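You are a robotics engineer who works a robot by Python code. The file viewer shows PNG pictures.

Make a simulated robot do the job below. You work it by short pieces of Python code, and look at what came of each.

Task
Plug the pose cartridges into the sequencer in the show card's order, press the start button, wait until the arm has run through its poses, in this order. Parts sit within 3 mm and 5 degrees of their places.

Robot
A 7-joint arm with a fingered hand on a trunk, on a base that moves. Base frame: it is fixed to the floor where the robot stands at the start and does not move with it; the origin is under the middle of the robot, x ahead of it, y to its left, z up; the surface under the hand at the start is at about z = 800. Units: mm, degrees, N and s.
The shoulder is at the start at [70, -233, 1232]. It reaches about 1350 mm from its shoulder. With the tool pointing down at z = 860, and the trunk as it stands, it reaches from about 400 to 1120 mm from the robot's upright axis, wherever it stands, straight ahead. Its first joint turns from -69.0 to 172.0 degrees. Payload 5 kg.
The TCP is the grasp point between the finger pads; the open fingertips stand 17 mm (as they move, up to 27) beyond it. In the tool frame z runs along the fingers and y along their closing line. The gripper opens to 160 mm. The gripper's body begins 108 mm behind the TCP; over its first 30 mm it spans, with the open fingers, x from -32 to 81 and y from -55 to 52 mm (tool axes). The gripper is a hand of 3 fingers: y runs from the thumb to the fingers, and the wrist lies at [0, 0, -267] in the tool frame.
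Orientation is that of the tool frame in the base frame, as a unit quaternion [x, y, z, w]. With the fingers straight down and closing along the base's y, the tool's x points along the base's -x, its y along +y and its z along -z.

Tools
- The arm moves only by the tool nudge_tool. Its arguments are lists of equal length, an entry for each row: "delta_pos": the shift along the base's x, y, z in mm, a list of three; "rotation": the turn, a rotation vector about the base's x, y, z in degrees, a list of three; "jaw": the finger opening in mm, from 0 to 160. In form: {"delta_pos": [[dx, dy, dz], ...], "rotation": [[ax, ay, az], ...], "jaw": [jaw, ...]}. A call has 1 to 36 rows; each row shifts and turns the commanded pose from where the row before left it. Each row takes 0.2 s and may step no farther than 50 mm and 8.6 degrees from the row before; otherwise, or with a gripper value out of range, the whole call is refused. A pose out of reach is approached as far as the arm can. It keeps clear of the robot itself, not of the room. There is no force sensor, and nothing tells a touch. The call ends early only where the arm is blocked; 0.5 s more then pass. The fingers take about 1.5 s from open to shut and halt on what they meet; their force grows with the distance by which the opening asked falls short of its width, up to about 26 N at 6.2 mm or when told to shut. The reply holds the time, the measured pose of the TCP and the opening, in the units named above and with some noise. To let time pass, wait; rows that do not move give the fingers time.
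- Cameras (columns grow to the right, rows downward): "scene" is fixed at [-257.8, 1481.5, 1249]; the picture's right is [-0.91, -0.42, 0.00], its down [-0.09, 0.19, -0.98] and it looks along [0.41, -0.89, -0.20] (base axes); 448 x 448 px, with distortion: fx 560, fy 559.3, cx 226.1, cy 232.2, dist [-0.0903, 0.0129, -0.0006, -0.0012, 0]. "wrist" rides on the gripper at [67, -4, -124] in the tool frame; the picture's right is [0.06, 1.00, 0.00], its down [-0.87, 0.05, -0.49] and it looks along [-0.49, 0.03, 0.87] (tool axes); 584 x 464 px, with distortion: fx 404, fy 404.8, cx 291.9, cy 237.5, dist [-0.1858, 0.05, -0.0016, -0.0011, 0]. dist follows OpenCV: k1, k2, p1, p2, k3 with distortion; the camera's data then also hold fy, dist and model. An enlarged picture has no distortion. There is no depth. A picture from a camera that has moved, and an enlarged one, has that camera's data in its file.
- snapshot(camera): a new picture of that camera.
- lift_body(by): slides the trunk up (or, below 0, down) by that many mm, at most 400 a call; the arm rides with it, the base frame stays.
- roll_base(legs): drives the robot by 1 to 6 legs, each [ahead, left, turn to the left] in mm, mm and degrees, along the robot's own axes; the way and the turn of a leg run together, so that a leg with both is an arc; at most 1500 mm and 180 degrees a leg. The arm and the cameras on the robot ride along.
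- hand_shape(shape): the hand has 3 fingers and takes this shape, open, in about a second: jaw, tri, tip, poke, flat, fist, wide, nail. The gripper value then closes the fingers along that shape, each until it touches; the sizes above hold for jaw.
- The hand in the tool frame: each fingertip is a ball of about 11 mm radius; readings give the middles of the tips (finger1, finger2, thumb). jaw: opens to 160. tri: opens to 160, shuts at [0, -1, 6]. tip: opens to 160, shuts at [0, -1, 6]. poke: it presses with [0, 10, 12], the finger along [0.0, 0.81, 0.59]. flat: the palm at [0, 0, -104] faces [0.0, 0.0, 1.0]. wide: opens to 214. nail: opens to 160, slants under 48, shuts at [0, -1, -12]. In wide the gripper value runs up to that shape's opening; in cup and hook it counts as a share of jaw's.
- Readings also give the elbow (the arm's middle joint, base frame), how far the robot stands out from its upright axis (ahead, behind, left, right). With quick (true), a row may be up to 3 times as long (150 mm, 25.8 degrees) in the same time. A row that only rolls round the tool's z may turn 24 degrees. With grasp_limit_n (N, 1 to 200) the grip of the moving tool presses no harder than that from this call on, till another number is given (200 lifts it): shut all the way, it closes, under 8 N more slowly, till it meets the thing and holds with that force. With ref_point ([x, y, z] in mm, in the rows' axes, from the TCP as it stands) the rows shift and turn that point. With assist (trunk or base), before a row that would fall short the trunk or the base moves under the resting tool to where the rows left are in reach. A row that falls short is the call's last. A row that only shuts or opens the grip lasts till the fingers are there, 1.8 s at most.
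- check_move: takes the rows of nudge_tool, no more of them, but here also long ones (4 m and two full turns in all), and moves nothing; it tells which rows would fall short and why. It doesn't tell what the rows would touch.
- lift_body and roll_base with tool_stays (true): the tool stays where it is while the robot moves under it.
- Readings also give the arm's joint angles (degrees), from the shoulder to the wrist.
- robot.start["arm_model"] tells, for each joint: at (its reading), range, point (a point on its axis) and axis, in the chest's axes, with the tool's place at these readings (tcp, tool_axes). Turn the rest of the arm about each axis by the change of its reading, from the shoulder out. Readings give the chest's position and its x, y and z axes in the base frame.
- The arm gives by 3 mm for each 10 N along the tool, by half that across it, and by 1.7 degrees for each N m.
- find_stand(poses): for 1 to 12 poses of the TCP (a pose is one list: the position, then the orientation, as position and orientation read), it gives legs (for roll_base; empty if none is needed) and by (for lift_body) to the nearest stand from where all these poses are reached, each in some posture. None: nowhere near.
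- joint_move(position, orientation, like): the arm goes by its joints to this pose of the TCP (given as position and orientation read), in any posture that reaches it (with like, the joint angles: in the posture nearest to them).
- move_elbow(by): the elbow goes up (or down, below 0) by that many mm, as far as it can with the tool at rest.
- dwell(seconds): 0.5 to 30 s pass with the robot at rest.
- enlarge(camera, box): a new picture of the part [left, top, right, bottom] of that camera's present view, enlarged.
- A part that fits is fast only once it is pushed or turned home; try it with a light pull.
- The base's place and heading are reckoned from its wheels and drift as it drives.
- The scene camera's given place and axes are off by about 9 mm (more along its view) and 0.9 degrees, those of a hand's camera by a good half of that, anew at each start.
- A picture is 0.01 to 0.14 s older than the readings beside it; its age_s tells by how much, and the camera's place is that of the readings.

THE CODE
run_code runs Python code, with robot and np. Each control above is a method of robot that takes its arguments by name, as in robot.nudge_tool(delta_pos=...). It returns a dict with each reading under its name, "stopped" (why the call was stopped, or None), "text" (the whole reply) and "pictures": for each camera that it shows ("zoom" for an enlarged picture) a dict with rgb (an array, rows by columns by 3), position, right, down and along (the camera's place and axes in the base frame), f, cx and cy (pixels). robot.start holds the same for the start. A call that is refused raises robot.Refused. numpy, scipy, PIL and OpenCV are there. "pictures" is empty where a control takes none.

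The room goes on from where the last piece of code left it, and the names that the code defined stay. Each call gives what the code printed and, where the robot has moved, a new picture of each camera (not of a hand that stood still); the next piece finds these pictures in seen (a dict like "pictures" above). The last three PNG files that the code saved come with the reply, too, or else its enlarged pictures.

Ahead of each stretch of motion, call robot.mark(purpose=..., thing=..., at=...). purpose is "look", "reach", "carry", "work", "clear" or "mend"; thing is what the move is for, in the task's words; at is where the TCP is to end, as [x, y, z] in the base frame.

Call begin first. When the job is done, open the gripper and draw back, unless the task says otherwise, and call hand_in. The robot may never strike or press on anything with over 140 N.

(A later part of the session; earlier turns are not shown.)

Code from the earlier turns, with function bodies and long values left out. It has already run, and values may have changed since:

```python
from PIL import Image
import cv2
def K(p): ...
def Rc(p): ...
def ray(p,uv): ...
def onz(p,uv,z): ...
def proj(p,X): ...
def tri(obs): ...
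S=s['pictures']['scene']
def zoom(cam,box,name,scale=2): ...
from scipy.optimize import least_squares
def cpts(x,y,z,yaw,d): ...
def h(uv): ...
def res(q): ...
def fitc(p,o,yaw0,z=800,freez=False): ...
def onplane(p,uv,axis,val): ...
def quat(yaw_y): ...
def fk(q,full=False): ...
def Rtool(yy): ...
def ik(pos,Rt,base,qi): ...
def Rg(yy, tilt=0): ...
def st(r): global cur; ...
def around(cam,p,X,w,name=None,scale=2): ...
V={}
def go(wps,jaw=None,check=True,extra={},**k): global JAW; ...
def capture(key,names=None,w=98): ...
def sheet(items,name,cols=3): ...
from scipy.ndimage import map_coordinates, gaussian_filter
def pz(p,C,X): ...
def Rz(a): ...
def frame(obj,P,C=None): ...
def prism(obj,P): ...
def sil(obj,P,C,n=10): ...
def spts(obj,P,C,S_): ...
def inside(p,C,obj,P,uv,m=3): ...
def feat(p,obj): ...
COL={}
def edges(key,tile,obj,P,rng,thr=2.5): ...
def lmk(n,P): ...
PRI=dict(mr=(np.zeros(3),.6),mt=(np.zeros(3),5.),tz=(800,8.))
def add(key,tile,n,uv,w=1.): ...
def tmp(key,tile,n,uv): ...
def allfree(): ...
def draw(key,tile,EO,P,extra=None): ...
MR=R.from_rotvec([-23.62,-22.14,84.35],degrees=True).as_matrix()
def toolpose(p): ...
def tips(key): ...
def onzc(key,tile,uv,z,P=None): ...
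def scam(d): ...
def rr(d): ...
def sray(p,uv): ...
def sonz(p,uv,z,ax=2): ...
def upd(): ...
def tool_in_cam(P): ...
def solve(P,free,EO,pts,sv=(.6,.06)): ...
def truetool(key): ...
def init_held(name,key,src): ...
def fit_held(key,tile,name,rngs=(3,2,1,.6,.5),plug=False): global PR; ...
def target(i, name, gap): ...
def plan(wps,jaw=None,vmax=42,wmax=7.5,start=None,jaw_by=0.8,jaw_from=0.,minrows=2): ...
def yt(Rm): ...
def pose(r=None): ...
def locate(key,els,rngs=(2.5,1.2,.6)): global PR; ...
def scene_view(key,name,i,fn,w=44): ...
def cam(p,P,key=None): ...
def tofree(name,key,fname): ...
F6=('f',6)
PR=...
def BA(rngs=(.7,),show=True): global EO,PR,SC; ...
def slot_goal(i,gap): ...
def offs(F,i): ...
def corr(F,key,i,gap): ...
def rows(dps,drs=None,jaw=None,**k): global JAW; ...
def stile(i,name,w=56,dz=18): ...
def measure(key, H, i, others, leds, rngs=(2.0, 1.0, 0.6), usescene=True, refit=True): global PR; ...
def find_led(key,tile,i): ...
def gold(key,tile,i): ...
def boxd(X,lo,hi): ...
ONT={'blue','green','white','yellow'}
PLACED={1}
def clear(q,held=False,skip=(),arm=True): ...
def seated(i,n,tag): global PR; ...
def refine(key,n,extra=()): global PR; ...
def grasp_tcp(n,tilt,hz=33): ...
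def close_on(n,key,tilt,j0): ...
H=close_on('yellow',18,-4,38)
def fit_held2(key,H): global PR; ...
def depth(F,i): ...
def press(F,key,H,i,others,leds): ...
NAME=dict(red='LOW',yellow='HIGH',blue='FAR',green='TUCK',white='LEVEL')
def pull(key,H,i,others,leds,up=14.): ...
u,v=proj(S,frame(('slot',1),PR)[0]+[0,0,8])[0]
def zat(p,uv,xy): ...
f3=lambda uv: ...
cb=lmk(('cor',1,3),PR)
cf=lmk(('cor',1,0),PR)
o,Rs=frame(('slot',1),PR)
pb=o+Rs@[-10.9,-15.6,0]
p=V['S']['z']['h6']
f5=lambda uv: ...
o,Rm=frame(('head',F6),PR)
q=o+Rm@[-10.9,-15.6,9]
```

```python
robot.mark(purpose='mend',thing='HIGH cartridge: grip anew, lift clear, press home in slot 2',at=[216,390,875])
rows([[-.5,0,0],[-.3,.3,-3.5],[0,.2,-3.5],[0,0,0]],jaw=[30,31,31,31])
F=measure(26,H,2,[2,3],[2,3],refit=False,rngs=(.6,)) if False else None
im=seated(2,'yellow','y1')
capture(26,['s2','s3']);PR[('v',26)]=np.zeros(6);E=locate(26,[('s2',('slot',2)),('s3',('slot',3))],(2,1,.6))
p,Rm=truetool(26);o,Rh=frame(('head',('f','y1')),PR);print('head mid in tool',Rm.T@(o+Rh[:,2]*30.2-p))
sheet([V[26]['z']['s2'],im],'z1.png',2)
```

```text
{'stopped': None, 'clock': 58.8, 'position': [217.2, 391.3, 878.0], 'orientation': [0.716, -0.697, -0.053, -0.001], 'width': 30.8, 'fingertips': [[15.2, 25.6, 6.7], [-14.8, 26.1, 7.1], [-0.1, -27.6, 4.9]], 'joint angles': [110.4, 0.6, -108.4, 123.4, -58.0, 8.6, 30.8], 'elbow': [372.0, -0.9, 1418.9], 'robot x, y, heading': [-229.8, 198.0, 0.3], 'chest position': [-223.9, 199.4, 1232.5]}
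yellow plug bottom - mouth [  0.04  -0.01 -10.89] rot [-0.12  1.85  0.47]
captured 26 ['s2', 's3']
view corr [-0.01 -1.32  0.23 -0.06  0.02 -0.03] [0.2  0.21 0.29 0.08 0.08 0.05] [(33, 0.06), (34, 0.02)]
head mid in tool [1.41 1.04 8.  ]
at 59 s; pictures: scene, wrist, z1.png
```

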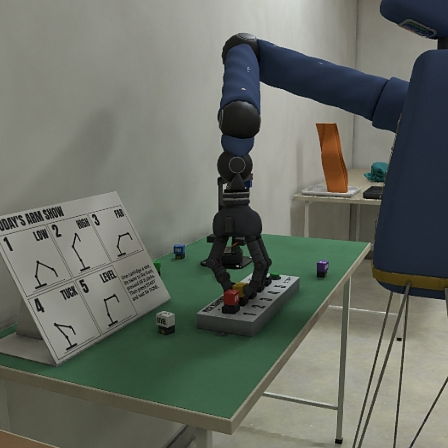

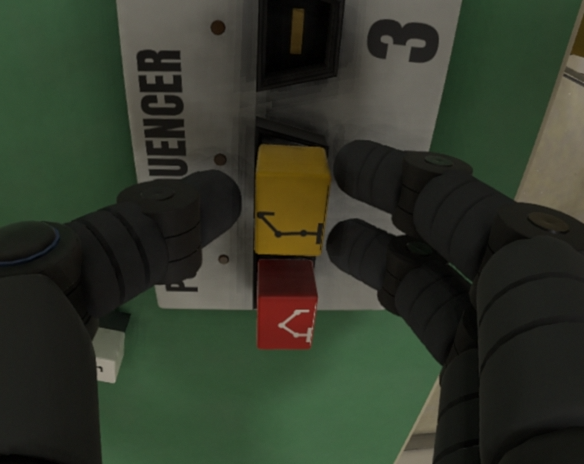

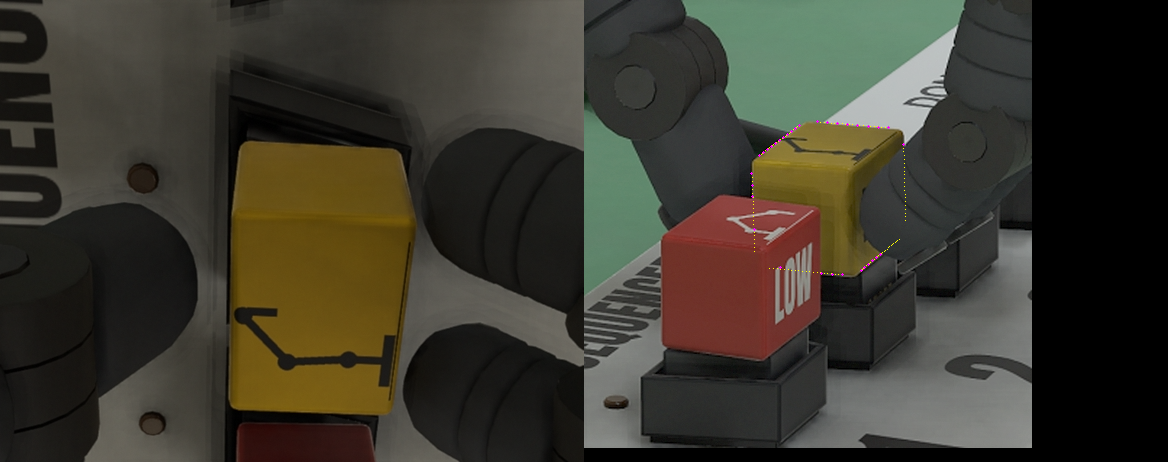

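```python
rows([[-.3,-1,0],[0,0,0],[0,0,2],[0,0,2.5],[0,0,2.5]],jaw=[25,12,12,12,12],grasp_limit_n=200)
PR[('v',27)]=np.zeros(6)
PR[H][:3]-=MR.T@np.array([1.3,-.3,5.5])
F=measure(27,H,2,[2,3],[2,3],rngs=(3,1.5,.6))
```

```text
{'stopped': None, 'clock': 60.7, 'position': [215.9, 391.0, 885.3], 'orientation': [0.716, -0.697, -0.053, -0.001], 'width': 22.0, 'fingertips': [[14.3, 19.6, 5.8], [-14.5, 19.5, 6.4], [0.5, -20.1, 3.5]], 'joint angles': [111.2, 0.8, -108.4, 123.6, -57.6, 9.3, 30.9], 'elbow': [369.6, -1.0, 1427.2], 'robot x, y, heading': [-229.8, 198.0, 0.3], 'chest position': [-225.0, 199.3, 1234.4]}
captured 27 ['s2', 's3']
view corr [-0.12 -0.76  0.38 -0.04  0.02  0.03] [0.21 0.23 0.34 0.08 0.08 0.06] [(20, 0.06), (34, 0.04), (2, 0.15)]
held: bottom in tool [ 3.77 -1.28 37.72] head mid in tool [ 0.21 -0.05  7.76] | world [215.56 388.11 846.86] yaw/pitch/roll [-177.91   -1.94    2.3 ] n 48 med 0.032 sd [0.31 0.54 0.4  1.39 0.27 0.64]
plug bottom - mouth [ 0.13 -1.05 -4.13] rot [-2.36  1.86  0.37]
joint [(20, 0.05), (34, 0.03), (49, 0.04), (34, 0.04), (10, 0.3), (2, 0.16)] [0.13 0.15 0.05 0.2  0.27 0.23]
plug bottom - mouth [ 0.54 -0.23 -4.02] rot [-0.61  1.33  0.22]
at 61 s; pictures: scene, wrist, z1.png
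```

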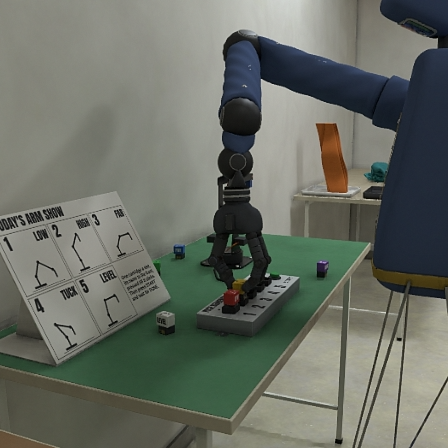

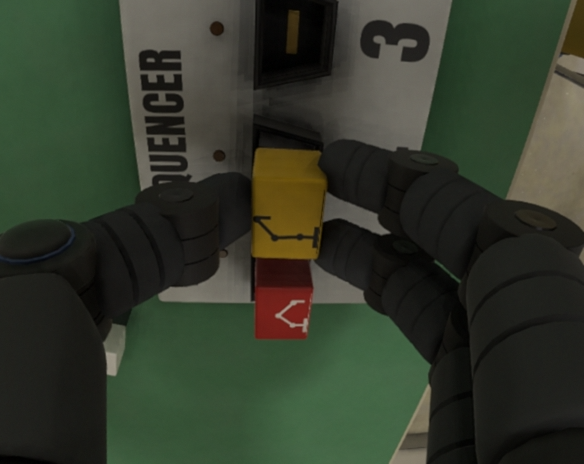

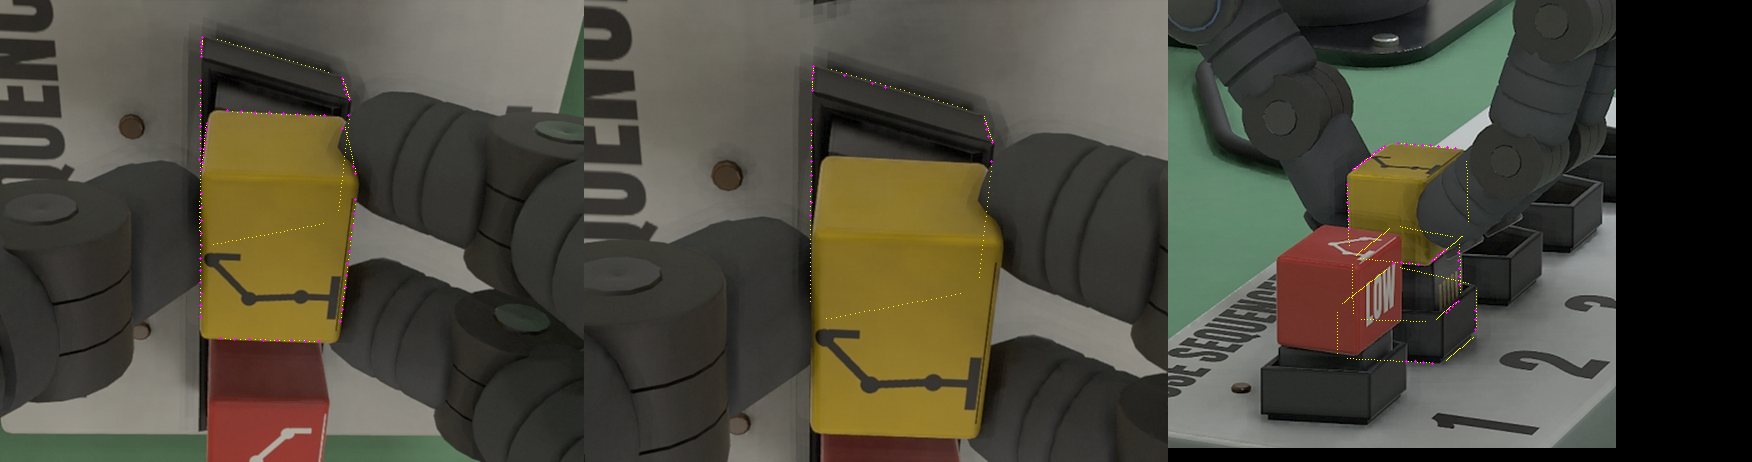

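```python
d,rv=corr(F,27,2,3.);print(d,rv)
rows([[0,0,3],[d[0]*.5,d[1]*.5,d[2]-4],[d[0]*.5,d[1]*.5,1],[0,0,-1.5],[0,0,-3],[0,0,-3.5]],[[0,0,0],rv*.5,rv*.5]+[[0,0,0]]*3)
F=measure(28,H,2,[2,3],[2,3]);e=depth(F,2)
if e[2]<-3:
    rows([[0,0,z] for z in (-3,-4,-4,-3.5,-3,0)])
    F=measure(29,H,2,[2,3],[2,3])
```

```text
[-1.42 -0.17  7.04] [ 0.61 -1.33 -0.22]
{'stopped': None, 'clock': 62.2, 'position': [215.4, 390.3, 885.5], 'orientation': [0.716, -0.697, -0.05, -0.013], 'width': 22.0, 'fingertips': [[14.3, 19.6, 5.8], [-14.5, 19.5, 6.4], [0.5, -20.1, 3.5]], 'joint angles': [111.2, 0.8, -108.2, 124.6, -57.7, 7.6, 31.7], 'elbow': [371.4, 0.7, 1426.3], 'robot x, y, heading': [-229.8, 198.0, 0.3], 'chest position': [-224.7, 199.3, 1234.3]}
captured 28 ['s2', 's3']
view corr [ 1.54 -0.5   0.81 -0.09  0.01 -0.  ] [0.21 0.22 0.26 0.08 0.08 0.06] [(26, 0.14), (40, 0.1), (2, 0.06)]
held: bottom in tool [ 3.14 -1.63 37.67] head mid in tool [ 0.04 -0.11  7.66] | world [215.56 388.13 847.13] yaw/pitch/roll [-178.01   -0.09    0.88] n 48 med 0.037 sd [0.31 0.51 0.36 1.3  0.27 0.64]
plug bottom - mouth [ 0.12 -1.03 -3.86] rot [-0.88  0.06  0.24]
joint [(26, 0.14), (40, 0.07), (48, 0.07), (35, 0.05), (9, 0.36), (2, 0.08)] [0.13 0.15 0.05 0.2  0.27 0.23]
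plug bottom - mouth [ 0.56 -0.36 -3.12] rot [ 1.03 -0.46  0.04]
{'stopped': None, 'clock': 63.5, 'position': [215.7, 389.9, 874.5], 'orientation': [0.715, -0.697, -0.049, -0.014], 'width': 23.2, 'fingertips': [[14.8, 20.2, 4.3], [-15.8, 20.3, 4.8], [-0.2, -20.2, 3.5]], 'joint angles': [110.3, 0.5, -108.9, 124.2, -57.7, 6.5, 31.3], 'elbow': [373.2, 1.2, 1417.2], 'robot x, y, heading': [-229.8, 198.0, 0.3], 'chest position': [-224.9, 199.5, 1234.5]}
captured 29 ['s2', 's3']
view corr [-0.7  -0.98 -0.66 -0.1   0.05  0.04] [0.2  0.2  0.23 0.07 0.08 0.06] [(28, 0.32), (39, 0.1), (2, 0.14)]
held: bottom in tool [ 3.89 -1.48 36.17] head mid in tool [0.12 0.14 6.25] | world [215.55 387.95 837.67] yaw/pitch/roll [-178.07    0.17    2.1 ] n 49 med 0.037 sd [0.31 0.53 0.42 1.38 0.27 0.64]
plug bottom - mouth [  0.12  -1.21 -13.32] rot [-2.09 -0.24  0.17]
joint [(28, 0.33), (39, 0.09), (48, 0.03), (28, 0.05), (2, 0.16)] [0.2  0.15 0.05 0.21 0.29 0.32]
plug bottom - mouth [  0.28  -0.47 -12.82] rot [-0.13 -0.31 -0.12]
at 64 s; pictures: scene, wrist, z1.png
```

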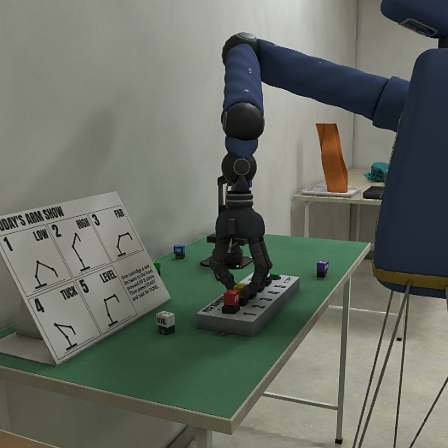

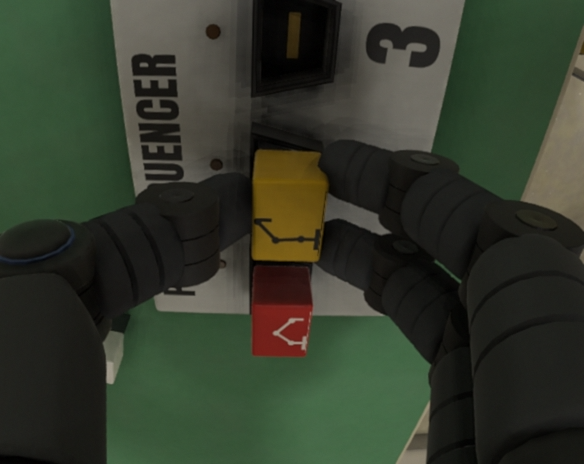

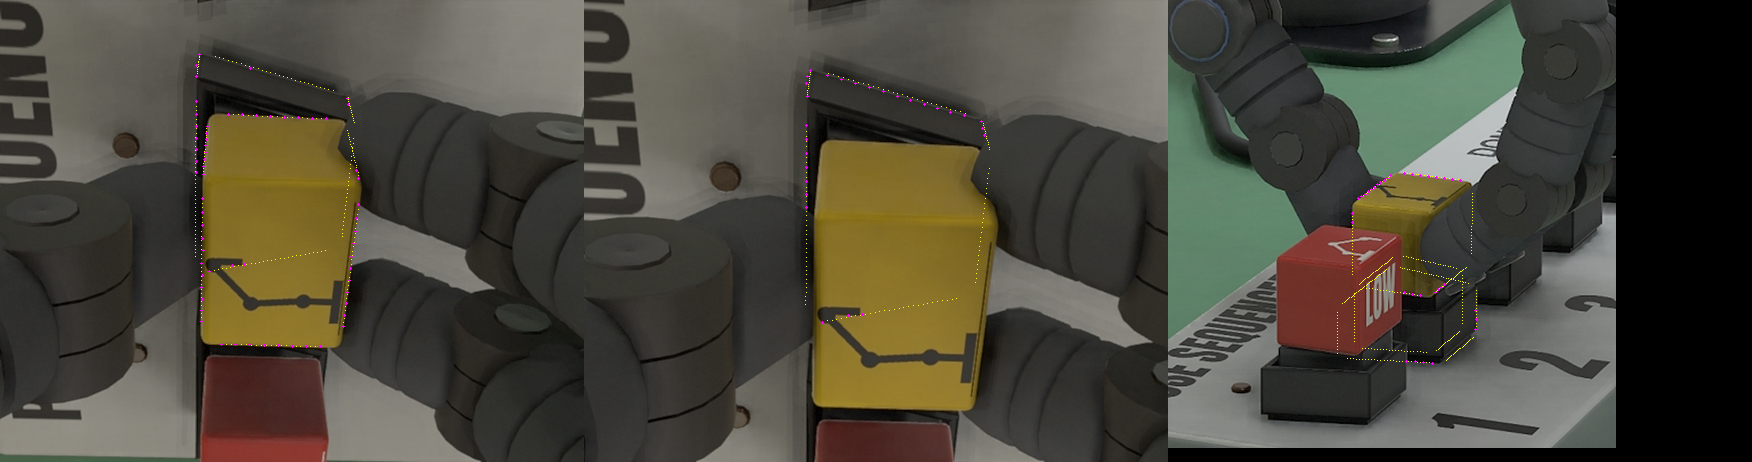

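```python
def pull(key,H,i,others,leds,up=7.5):
    robot.mark(purpose='work',thing='light pull on %s cartridge in slot %d'%(NAME[H[1]],i),at=[float(x) for x in np.array(cur['position'])+[0,0,6]])
    rows([[0,0,up*.55],[0,0,up*.45]])
    rows([[0,0,z] for z in (0,0,2,2.5,2,0)],grasp_limit_n=2)
    ct,cr=tool_in_cam(PR);PR[H][:3]+=cr.T@np.array([0,0,5.])
    return measure(key,H,i,others,leds,rngs=(3,1.5,.6))
F=pull(30,H,2,[2,3],[2,3])
```

```text
{'stopped': None, 'clock': 64.3, 'position': [214.1, 389.5, 875.9], 'orientation': [0.715, -0.697, -0.05, -0.012], 'width': 22.7, 'fingertips': [[14.6, 20.2, 5.8], [-15.5, 19.7, 6.5], [-0.2, -20.2, 3.5]], 'joint angles': [110.4, 0.5, -108.7, 124.4, -57.9, 6.7, 31.5], 'elbow': [371.9, 0.5, 1418.8], 'robot x, y, heading': [-229.8, 198.0, 0.3], 'chest position': [-224.0, 199.8, 1232.9]}
{'stopped': None, 'clock': 65.7, 'position': [213.5, 389.2, 881.2], 'orientation': [0.716, -0.697, -0.049, -0.01], 'width': 21.2, 'fingertips': [[15.1, 21.4, 6.4], [-14.7, 21.3, 5.6], [-0.1, -23.4, 5.0]], 'joint angles': [110.8, 0.7, -108.2, 124.6, -58.1, 7.2, 31.7], 'elbow': [370.4, 0.6, 1423.7], 'robot x, y, heading': [-229.8, 198.0, 0.3], 'chest position': [-223.9, 199.6, 1233.1]}
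captured 30 ['s2', 's3']
view corr [ 0.57 -1.25 -0.64 -0.12  0.02  0.02] [0.21 0.21 0.25 0.08 0.08 0.06] [(29, 0.2), (41, 0.11), (2, 0.11)]
held: bottom in tool [ 3.92 -2.84 42.85] head mid in tool [-0.43 -1.14 13.01] | world [215.49 387.45 837.47] yaw/pitch/roll [-177.85    0.09    3.46] n 54 med 0.048 sd [0.26 0.59 0.45 1.56 0.27 0.56]
plug bottom - mouth [  0.06  -1.71 -13.52] rot [-3.45 -0.21  0.39]
joint [(29, 0.19), (41, 0.08), (53, 0.04), (32, 0.04), (2, 0.13)] [0.18 0.15 0.05 0.21 0.29 0.3 ]
plug bottom - mouth [  0.25  -0.46 -12.55] rot [ 0.04 -0.31  0.06]
at 66 s; pictures: scene, wrist, z1.png
```

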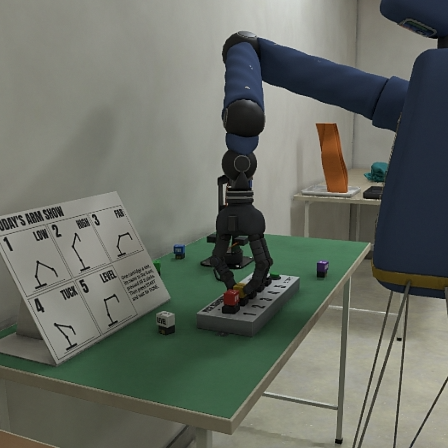

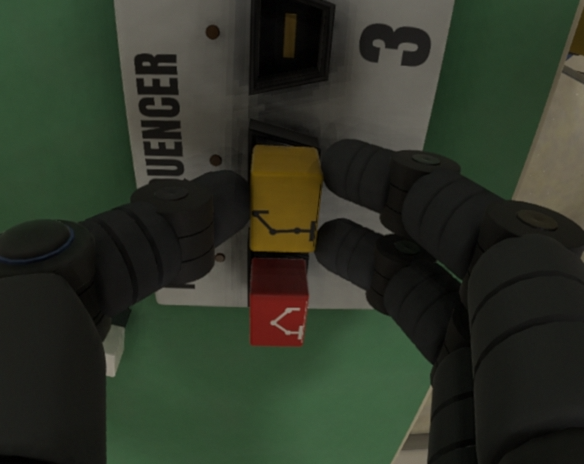

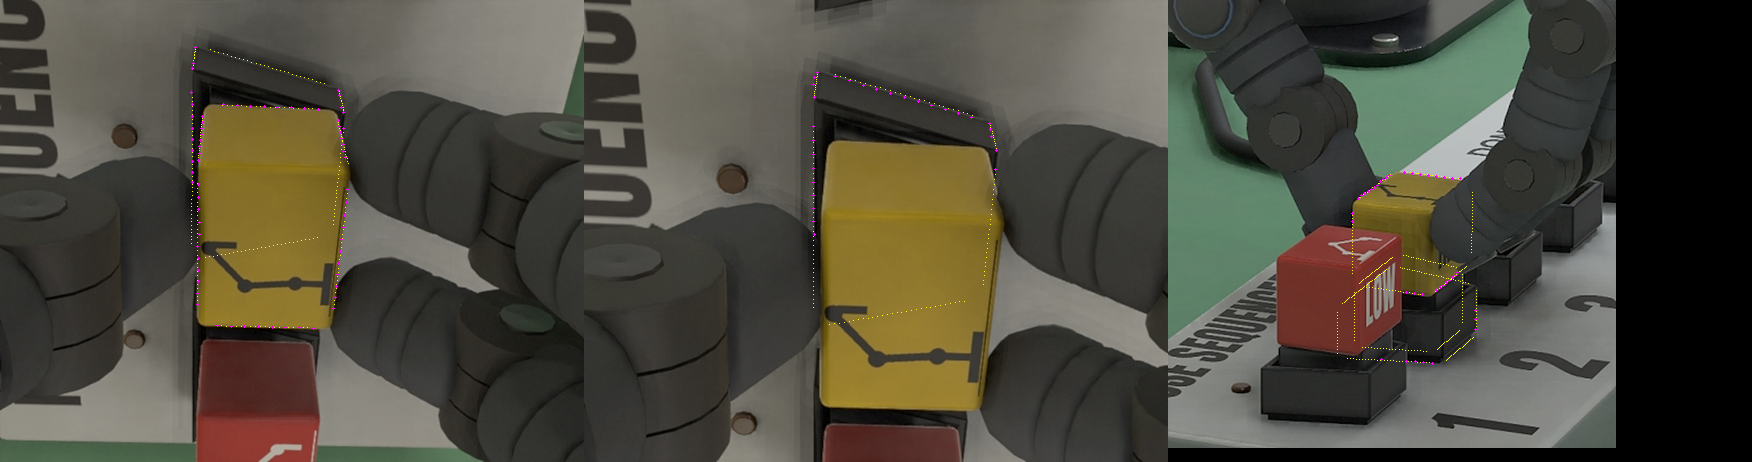

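```python
PLACED.add(2)
G=grasp_tcp('blue',2);p,Rm=pose();a=yt(Rm);yb=PR['blue'][2]
wps=[(p+[0,0,35],*a),([305,310,965],168,-2,0),([555,95,1010],118,2,0),(G+[-3,12,85],yb,2,0),(G+[0,0,35],yb,2,0),(G+[0,0,1],yb,2,0)]
rw,q=plan(wps,jaw=44,vmax=40);print(len(q),G);clear(q[2:],skip=['blue']);print(robot.check_move(**rw)['text']);print(q[-7:])
```

```text
21 [610.9  -27.93 839.59]
clearance {'wall': (33, 16), 'toy': (17, 14), 'card': (111, 7), 'green': (119, 18), 'white': (167, 0), 'in1': (65, 0), 'in2': (51, 0)}
every row is in reach
fingertips at the last pose, as now bent (base frame): [[590.0, -12.0, 834.0], [619.0, -3.0, 833.0], [617.0, -49.0, 835.0]]
[[575.12  59.93 999.23 113.62   2.     0.  ]
 [589.51  30.15 979.38 110.38   2.     0.  ]
 [600.92   3.53 953.89 107.93   2.     0.  ]
 [608.18 -16.95 922.19 106.85   2.     0.  ]
 [610.74 -27.21 885.14 106.85   2.     0.  ]
 [610.9  -27.93 855.45 106.85   2.     0.  ]
 [610.9  -27.93 840.59 106.85   2.     0.  ]]
at 66 s; pictures: scene, wrist
```

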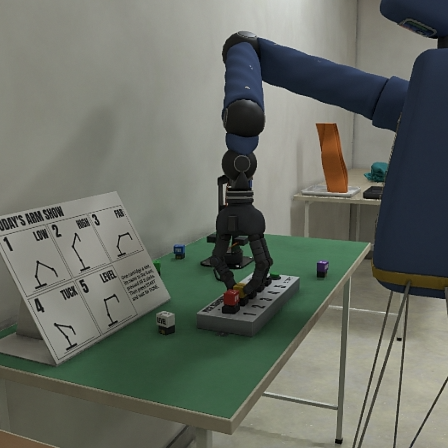

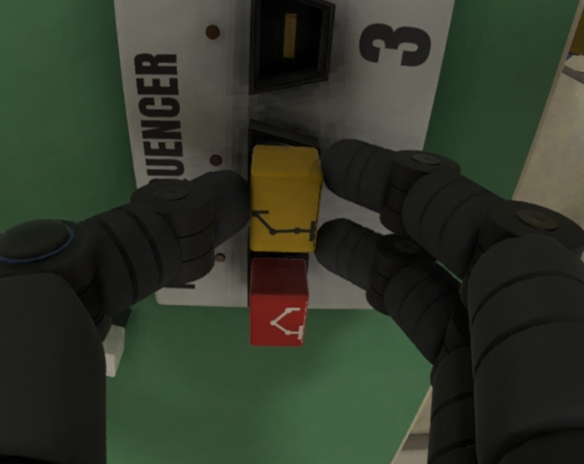

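```python
TB=3;G=grasp_tcp('blue',TB)
wps=[(p+[0,0,35],*a),([305,315,965],168,-2,0),([575,110,1000],116,TB,0),(G+[1,14,90],yb,TB,0),(G+[0,0,40],yb,TB,0),(G+[0,0,1],yb,TB,0)]
rw,q=plan(wps,jaw=44,vmax=38);clear(q[2:],skip=['blue'])
robot.mark(purpose='clear',thing='HIGH cartridge',at=[float(x) for x in p+[0,0,35]])
rows([[0,0,0]],jaw=[44],grasp_limit_n=200)
robot.mark(purpose='reach',thing='FAR cartridge',at=[float(x) for x in G])
go(wps,jaw=44,vmax=38)
im=seated(2,'yellow','y2')
capture(31,['blue']);PR[('v',31)]=np.zeros(6)
E=locate(31,[('blue',('head','blue'))],(3,1.5,.7))
p,Rm=truetool(31);print('off',G-p,Rm.T@(G-p),yt(Rm))
sheet([draw(31,'blue',E,PR),im],'z1.png',2)
```

```text
clearance {'wall': (27, 16), 'toy': (28, 15), 'card': (90, 8), 'green': (118, 19), 'white': (164, 0), 'in1': (63, 0), 'in2': (51, 0)}
{'stopped': None, 'clock': 66.9, 'position': [213.5, 389.3, 881.7], 'orientation': [0.716, -0.697, -0.049, -0.01], 'width': 42.3, 'fingertips': [[14.8, 32.4, 7.7], [-15.2, 32.9, 6.2], [0.1, -34.1, 5.0]], 'joint angles': [110.8, 0.7, -108.2, 124.5, -58.1, 7.3, 31.7], 'elbow': [370.4, 0.6, 1423.7], 'robot x, y, heading': [-229.8, 198.0, 0.3], 'chest position': [-224.0, 199.6, 1233.1]}
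{'stopped': None, 'clock': 72.1, 'position': [613.4, -29.7, 840.1], 'orientation': [-0.148, 0.989, -0.005, -0.026], 'width': 42.7, 'fingertips': [[14.8, 32.4, 7.7], [-15.2, 32.9, 6.2], [0.1, -34.1, 5.0]], 'joint angles': [108.4, 29.9, -125.5, 89.6, -66.6, 17.5, 40.9], 'elbow': [327.8, -285.3, 1369.2], 'robot x, y, heading': [-229.8, 198.0, 0.3], 'chest position': [-223.1, 197.2, 1233.3]}
rows 22 yaw/tilt [106.99   3.01   0.27]
yellow plug bottom - mouth [ -0.01  -0.   -12.48] rot [ 0.1  -0.09 -0.02]
captured 31 ['blue']
view corr [ 0.99  0.63  0.31  0.03 -0.02  0.01] [0.21 0.19 0.23 0.08 0.08 0.07] [(54, 0.05)]
off [-2.74  1.73 -1.32] [2.05 2.46 1.42] (106.99163306026433, 2.9756526119753657, 0.24518160669414107)
at 72 s; pictures: scene, wrist, z1.png
```

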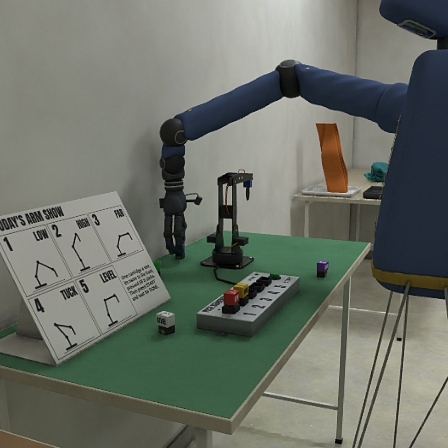

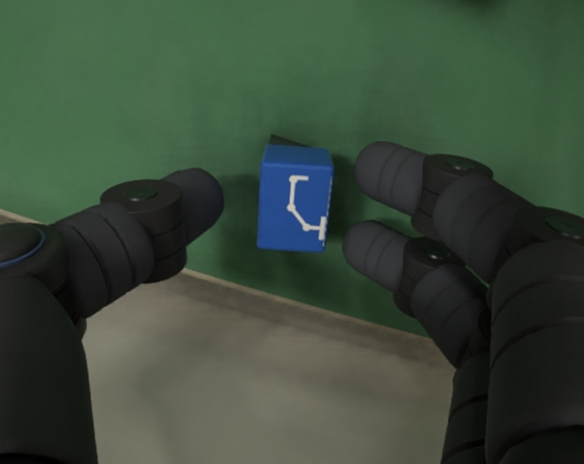

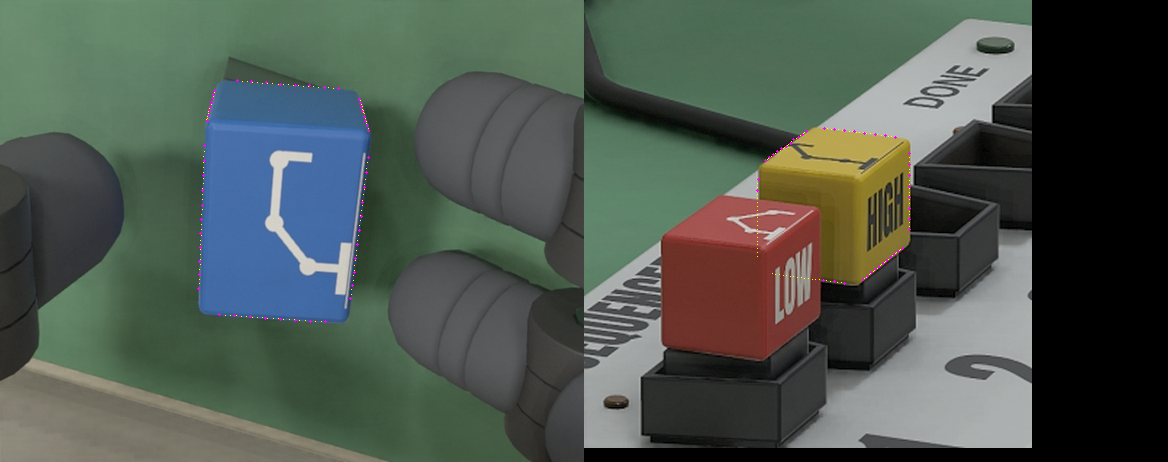

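```python
H=close_on('blue',31,TB,40)
E=fit_held2(32,H)
T,Rw=target(3,H,7);a=yt(Rw);print(T,a);p,_=pose();a0=yt(_)
ONT.discard('blue')
wps=[(p+[0,3,45],*a0),([605,20,940],108,TB,0),([555,115,975],120,TB,a[2]*.3),([305,280,965],170,a[1],a[2]),(T+[0,0,28],*a),(T,*a)]
rw,q=plan(wps);print(len(q));clear(q,True);print(robot.check_move(**rw)['text'])
```

```text
trim [-2.74  1.73 -1.32]
{'stopped': None, 'clock': 74.3, 'position': [610.3, -26.6, 838.1], 'orientation': [-0.148, 0.989, -0.005, -0.026], 'width': 22.2, 'fingertips': [[14.8, 19.7, 6.9], [-14.6, 19.9, 5.9], [0.4, -19.9, 4.0]], 'joint angles': [108.3, 30.0, -125.3, 90.1, -66.5, 17.2, 41.3], 'elbow': [326.9, -280.0, 1372.2], 'robot x, y, heading': [-229.8, 198.0, 0.3], 'chest position': [-223.1, 197.2, 1233.3]}
captured 32 ['blue']
held: bottom in tool [ 1.57 -1.74 41.35] head mid in tool [-2.26 -0.25 11.43] | world [606.37 -28.65 799.07] yaw/pitch/roll [108.12   2.86  10.34] n 44 med 0.096 sd [0.32 0.78 0.51 2.02 0.32 0.69]
with plug [606.09 -28.38 799.11] [108.15   2.35  10.7 ] [(44, 0.09), (6, 0.05)] [0.18 0.23 0.31 0.61 0.32 0.42]
[217.4  332.57 899.2 ] (180.9154638206097, -7.638412176265151, -2.3472860887750744)
19
clearance {'wall': (30, 1), 'toy': (25, 2), 'card': (106, 9), 'green': (91, 7), 'white': (176, 18), 'in1': (67, 18), 'in2': (14, 18)}
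every row is in reach
fingertips at the last pose, as now bent (base frame): [[196.0, 319.0, 891.0], [195.0, 349.0, 895.0], [236.0, 334.0, 894.0]]
at 74 s; pictures: scene, wrist, z1.png
```

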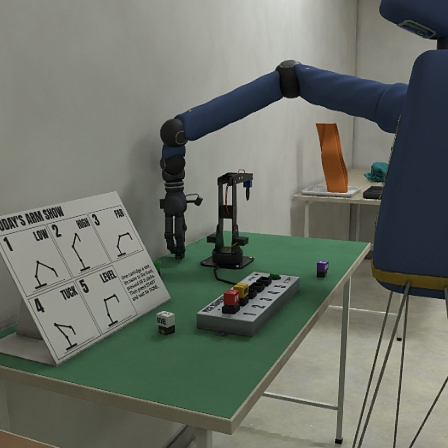

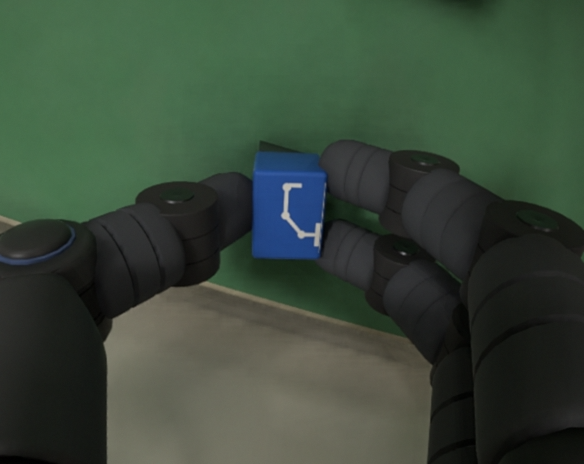

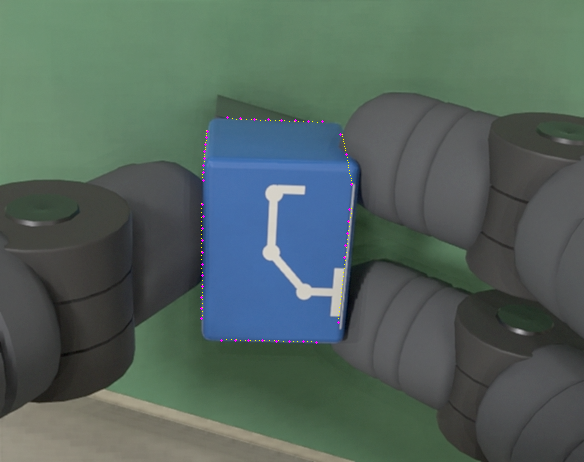

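```python
from scipy.ndimage import grey_closing
def feat(p,obj):
    key='_g'+obj[0]+str(COL.get(obj[1],obj[1]) if obj[0]=='head' else '')
    if key not in p:
        im=p['rgb'].astype(float);r,g,b=im[...,0],im[...,1],im[...,2];col=COL.get(obj[1],obj[1]) if obj[0]=='head' else None
        if obj[0] in('slot','plug'): f=-im.max(2)
        elif col=='red': f=r-g
        elif col=='blue': f=(b-g)*1.5
        elif col=='yellow': f=r-b
        elif col=='green': f=(g-(r+b)/2)*1.5
        else: f=r
        f=gaussian_filter(f,.7)
        if col and im.shape[1]>500: f=grey_closing(f,size=(9,9))
        p[key]=gaussian_filter(f,.7)
    return p[key]
init_held(H,32,'blue');PRI[H]=(PR[H].copy(),np.array([3,3,3,4,4,4.]))
E=fit_held(32,'held',H,(2.5,1.5,1,.6,.5));E=fit_held2(32,H)
sheet([draw(32,'held',E,PR)],'z1.png',1)
```

```text
held: bottom in tool [ 0.72 -1.84 41.33] head mid in tool [-2.1  -0.27 11.3 ] | world [607.21 -28.49 799.04] yaw/pitch/roll [108.08   3.03   8.41] n 44 med 0.134 sd [0.32 0.79 0.4  1.98 0.32 0.71]
with plug [606.24 -28.28 799.  ] [108.21   2.24  10.39] [(45, 0.08), (7, 0.05)] [0.16 0.21 0.3  0.55 0.32 0.39]
at 74 s; pictures: z1.png
```

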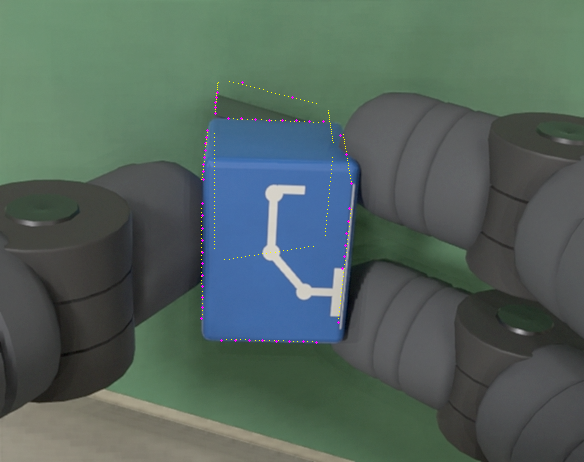

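```python
def feat(p,obj):
    key='_k'+obj[0]+str(COL.get(obj[1],obj[1]) if obj[0]=='head' else '')
    if key not in p:
        im=p['rgb'].astype(float);r,g,b=im[...,0],im[...,1],im[...,2];col=COL.get(obj[1],obj[1]) if obj[0]=='head' else None
        if obj[0] in('slot','plug'): f=-im.max(2)
        elif col=='red': f=r-g
        elif col=='blue': f=(b-g)*1.5
        elif col=='yellow': f=r-b
        elif col=='green': f=(g-(r+b)/2)*1.5
        else: f=r
        if col=='blue':
            m=(gaussian_filter(f,.7)>22).astype(np.uint8);n,lab,stt,cen=cv2.connectedComponentsWithStats(m);j=1+stt[1:,4].argmax()
            mm=lab==j;hull=np.zeros_like(m);cv2.fillConvexPoly(hull,cv2.convexHull(cv2.findNonZero(mm.astype(np.uint8))),1)
            lev=np.percentile(f[mm],15);wh=cv2.dilate(((r>np.percentile(r[mm],60)+22)&(hull>0)).astype(np.uint8),np.ones((3,3),np.uint8))&cv2.erode(hull,np.ones((3,3),np.uint8))
            f=np.minimum(np.where(wh>0,lev,f),lev)
        p[key]=gaussian_filter(f,1.)
    return p[key]
init_held(H,32,'blue')
E=fit_held(32,'held',H,(2.5,1.5,1,.6,.5));E=fit_held2(32,H)
f=feat(V[32]['z']['held'],('head',H))
sheet([draw(32,'held',E,PR),dict(rgb=np.repeat(np.clip(f*2+60,0,255).astype(np.uint8)[...,None],3,2))],'z1.png',2)
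```

```text
held: bottom in tool [-1.09 -1.24 37.81] head mid in tool [-0.03  0.09  7.66] | world [608.94 -27.33 802.46] yaw/pitch/roll [108.06   2.69   1.04] n 48 med 0.021 sd [0.3  0.34 0.26 0.74 0.29 0.63]
with plug [609.38 -27.43 802.52] [107.9    3.01   0.23] [(49, 0.04), (13, 0.05)] [0.12 0.12 0.27 0.27 0.29 0.29]
at 74 s; pictures: z1.png
```

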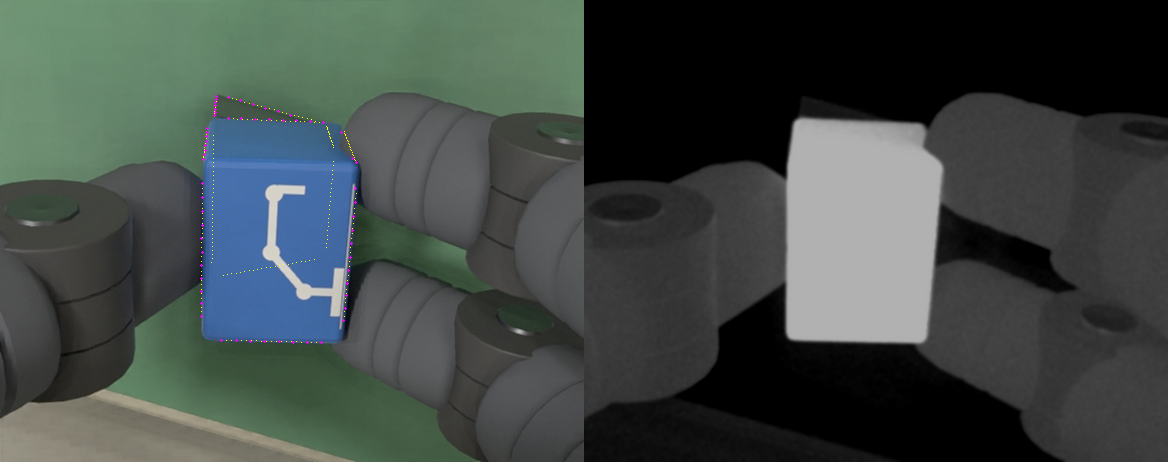

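```python
del PRI[H];PRI[H]=(PR[H].copy(),np.array([5,5,5,1.5,1.5,1.5]))
T,Rw=target(3,H,6);T=T+[0,1,0];a=yt(Rw);print(T,a)
wps=[(p+[0,3,45],*a0),([605,20,940],108,TB,0),([555,115,975],120,TB,a[2]*.3),([305,280,965],170,a[1],a[2]),(T+[0,0,28],*a),(T,*a)]
robot.mark(purpose='carry',thing='FAR cartridge to slot 3',at=[float(x) for x in target(3,H,-12.6)[0]])
go(wps)
F=measure(33,H,3,[3,4],[3,4],rngs=(3,1.5,.6))
sheet([draw(33,'held',[edges(33,'held',('plug',F),PR,.5)],PR)],'z2.png',1)
```

```text
[217.45 337.72 894.78] (180.97559516200715, 2.83077628258698, -2.8378987938323554)
{'stopped': None, 'clock': 78.6, 'position': [215.9, 339.5, 896.5], 'orientation': [0.711, -0.703, 0.0, 0.033], 'width': 22.0, 'fingertips': [[14.8, 19.7, 6.9], [-14.6, 19.9, 5.9], [0.4, -19.9, 4.0]], 'joint angles': [114.5, 0.6, -109.1, 126.0, -61.8, 13.0, 33.2], 'elbow': [359.1, -1.9, 1453.2], 'robot x, y, heading': [-229.8, 198.0, 0.3], 'chest position': [-224.0, 199.8, 1232.6]}
rows 19 yaw/tilt [180.73   2.76  -2.62]
captured 33 ['s3', 's4']
view corr [-1.16 -1.32  0.1  -0.03  0.04 -0.05] [0.23 0.24 0.26 0.07 0.08 0.05] [(33, 0.05), (38, 0.06), (2, 0.12), (2, 0.06)]
held: bottom in tool [-1.23 -1.7  38.81] head mid in tool [-0.75 -0.02  8.66] | world [216.62 337.61 856.97] yaw/pitch/roll [-178.27    0.49    1.88] n 50 med 0.099 sd [0.28 0.33 0.29 0.75 0.29 0.6 ]
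plug bottom - mouth [-0.43  1.29  5.97] rot [-1.87 -0.55 -0.03]
joint [(33, 0.04), (38, 0.04), (50, 0.14), (39, 0.09), (7, 0.12), (2, 0.11), (2, 0.11)] [0.13 0.15 0.05 0.2  0.24 0.23]
plug bottom - mouth [0.41 1.81 7.33] rot [-0.04 -1.54 -0.46]
at 79 s; pictures: scene, wrist, z1.png, z2.png
```

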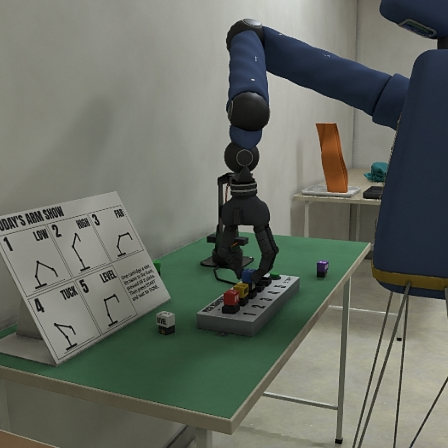

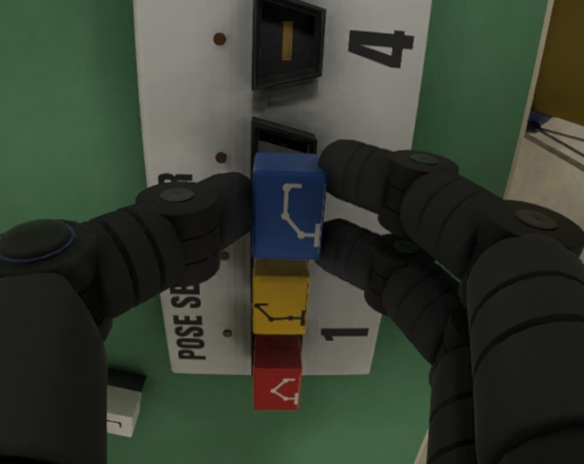

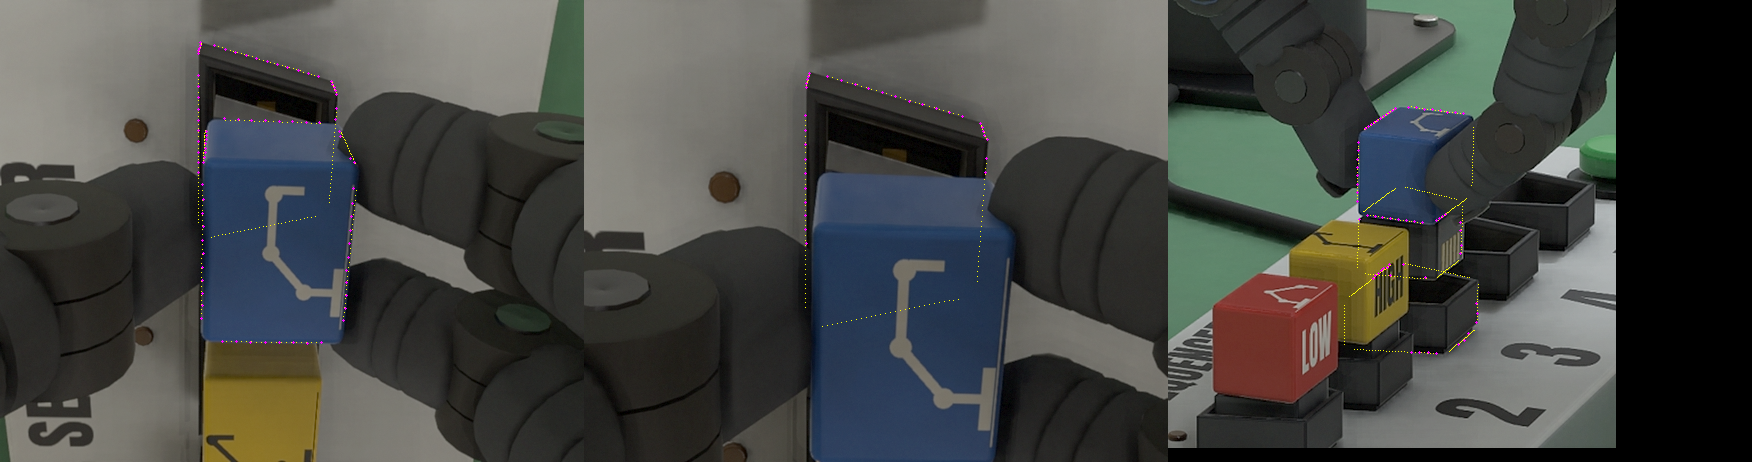

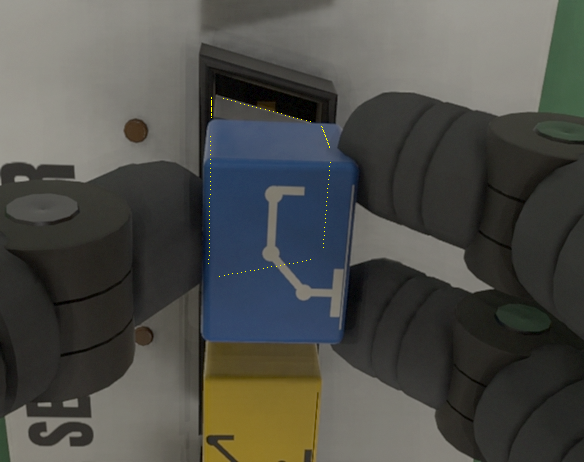

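```python
def press(F,key,H,i,others,leds,e=None,rv=None):
    e=depth(F,i) if e is None else np.array(e,float);t=truetool(key)[0]
    rv=corr(F,key,i,0)[1] if rv is None else np.array(rv,float)
    c=-e[:2]*.9+np.cross(np.radians(rv),[0,0,38.])[:2]
    robot.mark(purpose='work',thing='press %s cartridge into slot %d'%(NAME[H[1]],i),at=[float(x) for x in t-e+[0,0,-12.7]])
    d1=-(e[2]-1.5);z3=[0,0,0]
    rows([[c[0]*.6,c[1]*.6,d1*.4],[c[0]*.4,c[1]*.4,d1*.6],[0,0,-2],[0,0,-3],[0,0,-3]],[rv*.6,rv*.4,z3,z3,z3])
    F=measure(key+1,H,i,others,leds);e=depth(F,i)
    if e[2]>-3.0: print('NOT ENTERED');return F
    rows([[0,0,z] for z in (-3,-4,-4,-3.5,-3,0)])   # nominal -24
    return measure(key+2,H,i,others,leds)
F=press(F,33,H,3,[3,4],[3,4],e=[-.1,1.8,7.3],rv=[0,.9,.3])
```

```text
{'stopped': None, 'clock': 79.9, 'position': [217.2, 337.8, 882.0], 'orientation': [0.714, -0.699, -0.005, 0.04], 'width': 20.6, 'fingertips': [[14.3, 18.5, 5.2], [-14.6, 19.9, 5.9], [0.0, -21.0, 3.9]], 'joint angles': [113.1, 0.7, -110.1, 125.4, -61.5, 12.5, 31.6], 'elbow': [363.7, -0.2, 1442.9], 'robot x, y, heading': [-229.8, 198.0, 0.3], 'chest position': [-223.9, 199.5, 1232.7]}
captured 34 ['s3', 's4']
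view corr [-1.13 -1.23 -1.4  -0.06  0.03 -0.01] [0.22 0.22 0.24 0.07 0.08 0.06] [(27, 0.05), (40, 0.06), (2, 0.08)]
held: bottom in tool [-0.82 -1.31 38.79] head mid in tool [-0.52 -0.51  8.6 ] | world [217.08 335.55 843.09] yaw/pitch/roll [-177.83   -2.13    2.22] n 48 med 0.086 sd [0.29 0.33 0.29 0.75 0.3  0.62]
plug bottom - mouth [ 0.03 -0.78 -7.9 ] rot [-2.29  2.05  0.46]
joint [(27, 0.09), (40, 0.04), (48, 0.14), (29, 0.07), (4, 0.37), (2, 0.13)] [0.15 0.15 0.06 0.22 0.29 0.26]
plug bottom - mouth [ 0.55 -0.33 -6.58] rot [-0.59  1.44  0.11]
{'stopped': None, 'clock': 81.2, 'position': [217.2, 337.3, 873.6], 'orientation': [0.714, -0.699, -0.006, 0.039], 'width': 23.1, 'fingertips': [[15.4, 20.4, 4.9], [-14.6, 19.9, 5.2], [0.2, -20.0, 2.1]], 'joint angles': [112.3, 0.5, -110.6, 125.1, -61.5, 11.6, 31.3], 'elbow': [363.6, 1.6, 1435.2], 'robot x, y, heading': [-229.8, 198.0, 0.3], 'chest position': [-225.7, 198.3, 1233.1]}
captured 35 ['s3', 's4']
view corr [-0.   -1.55 -0.78 -0.06  0.02  0.03] [0.21 0.21 0.23 0.08 0.08 0.06] [(25, 0.05), (38, 0.08), (2, 0.09)]
held: bottom in tool [-0.59 -1.11 37.14] head mid in tool [-0.57  0.49  6.98] | world [216.67 335.44 836.66] yaw/pitch/roll [-177.77   -0.58    2.68] n 49 med 0.1 sd [0.29 0.34 0.28 0.77 0.29 0.61]
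plug bottom - mouth [ -0.38  -0.88 -14.34] rot [-2.7   0.48  0.49]
joint [(25, 0.08), (38, 0.03), (48, 0.12), (27, 0.04), (2, 0.15)] [0.21 0.15 0.05 0.22 0.29 0.34]
plug bottom - mouth [  0.05  -0.47 -12.76] rot [-0.77  0.1  -0.02]
at 81 s; pictures: scene, wrist, z1.png
```

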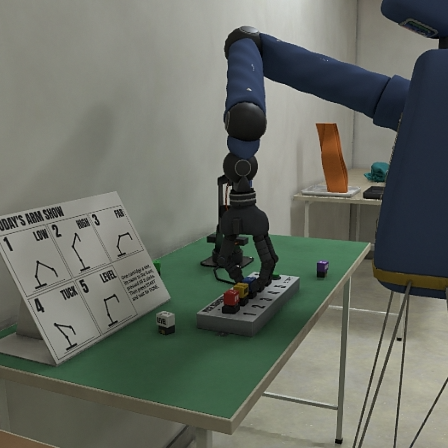

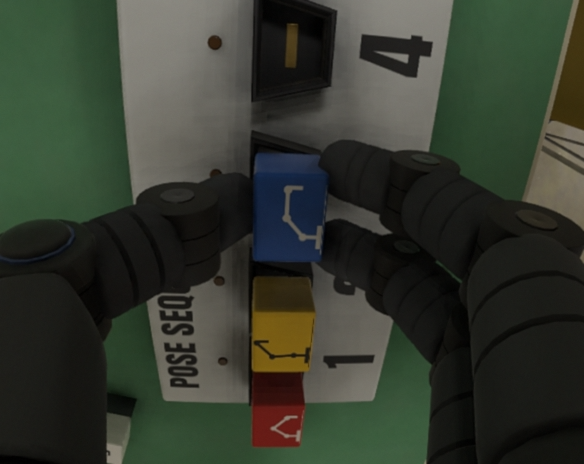

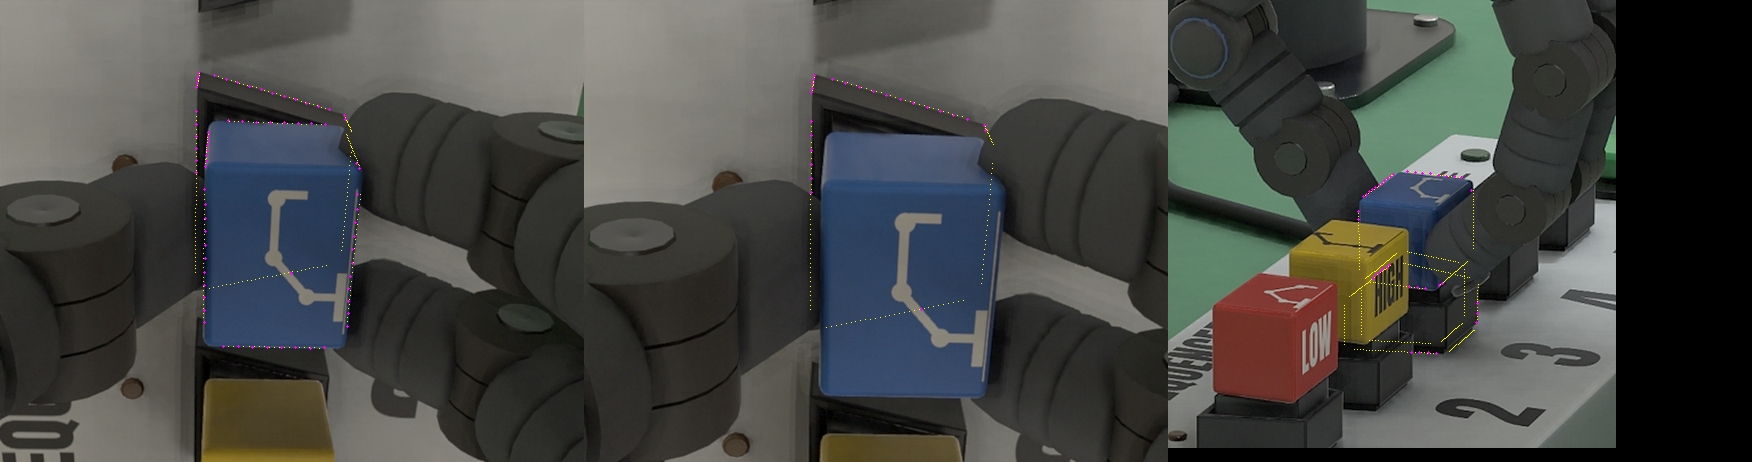

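```python
PRI.pop(H,None)
def pull(key,H,i,others,leds,up=7.5):
    robot.mark(purpose='work',thing='light pull on %s cartridge in slot %d'%(NAME[H[1]],i),at=[float(x) for x in np.array(cur['position'])+[0,0,6]])
    rows([[0,0,up*.55],[0,0,up*.45]])
    rows([[0,0,z] for z in (0,0,2,2.5,2,0)],grasp_limit_n=2)
    PRI.pop(H,None);ct,cr=tool_in_cam(PR);PR[H][:3]+=cr.T@np.array([0,0,5.5]);PRI[H]=(PR[H].copy(),np.array([5,5,5,1.5,1.5,1.5]))
    return measure(key,H,i,others,leds,rngs=(3,1.5,.6))
F=pull(36,H,3,[3,4],[4],up=9.5)
```

```text
{'stopped': None, 'clock': 81.9, 'position': [216.6, 337.3, 875.4], 'orientation': [0.714, -0.699, -0.006, 0.04], 'width': 22.7, 'fingertips': [[14.9, 19.9, 6.4], [-15.2, 20.2, 6.1], [0.2, -20.0, 2.1]], 'joint angles': [112.4, 0.7, -110.4, 125.2, -61.6, 11.9, 31.2], 'elbow': [364.0, -0.5, 1432.5], 'robot x, y, heading': [-229.8, 198.0, 0.3], 'chest position': [-224.5, 199.4, 1232.3]}
{'stopped': None, 'clock': 83.4, 'position': [217.2, 337.8, 877.4], 'orientation': [0.714, -0.699, -0.006, 0.039], 'width': 21.7, 'fingertips': [[15.1, 21.9, 6.6], [-14.7, 21.7, 6.9], [-0.8, -21.6, 3.6]], 'joint angles': [112.7, 0.8, -110.1, 125.4, -61.8, 12.1, 31.4], 'elbow': [365.9, -3.6, 1440.1], 'robot x, y, heading': [-229.8, 198.0, 0.3], 'chest position': [-223.0, 199.7, 1232.4]}
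captured 36 ['s3', 's4']
view corr [-0.85 -0.17 -0.71 -0.03  0.03 -0.04] [0.21 0.21 0.24 0.07 0.08 0.05] [(29, 0.05), (42, 0.05), (2, 0.09)]
held: bottom in tool [-1.14 -1.1  41.6 ] head mid in tool [-1.02  0.37 11.44] | world [217.12 335.4  837.06] yaw/pitch/roll [-177.7    -0.99    2.43] n 54 med 0.108 sd [0.26 0.33 0.28 0.75 0.3  0.58]
plug bottom - mouth [  0.07  -0.92 -13.93] rot [-2.46  0.9   0.56]
joint [(29, 0.07), (42, 0.02), (54, 0.15), (31, 0.05), (2, 0.15)] [0.2  0.15 0.05 0.21 0.28 0.33]
plug bottom - mouth [  0.41  -0.43 -12.3 ] rot [-0.43  0.57  0.27]
at 83 s; pictures: scene, wrist, z1.png
```

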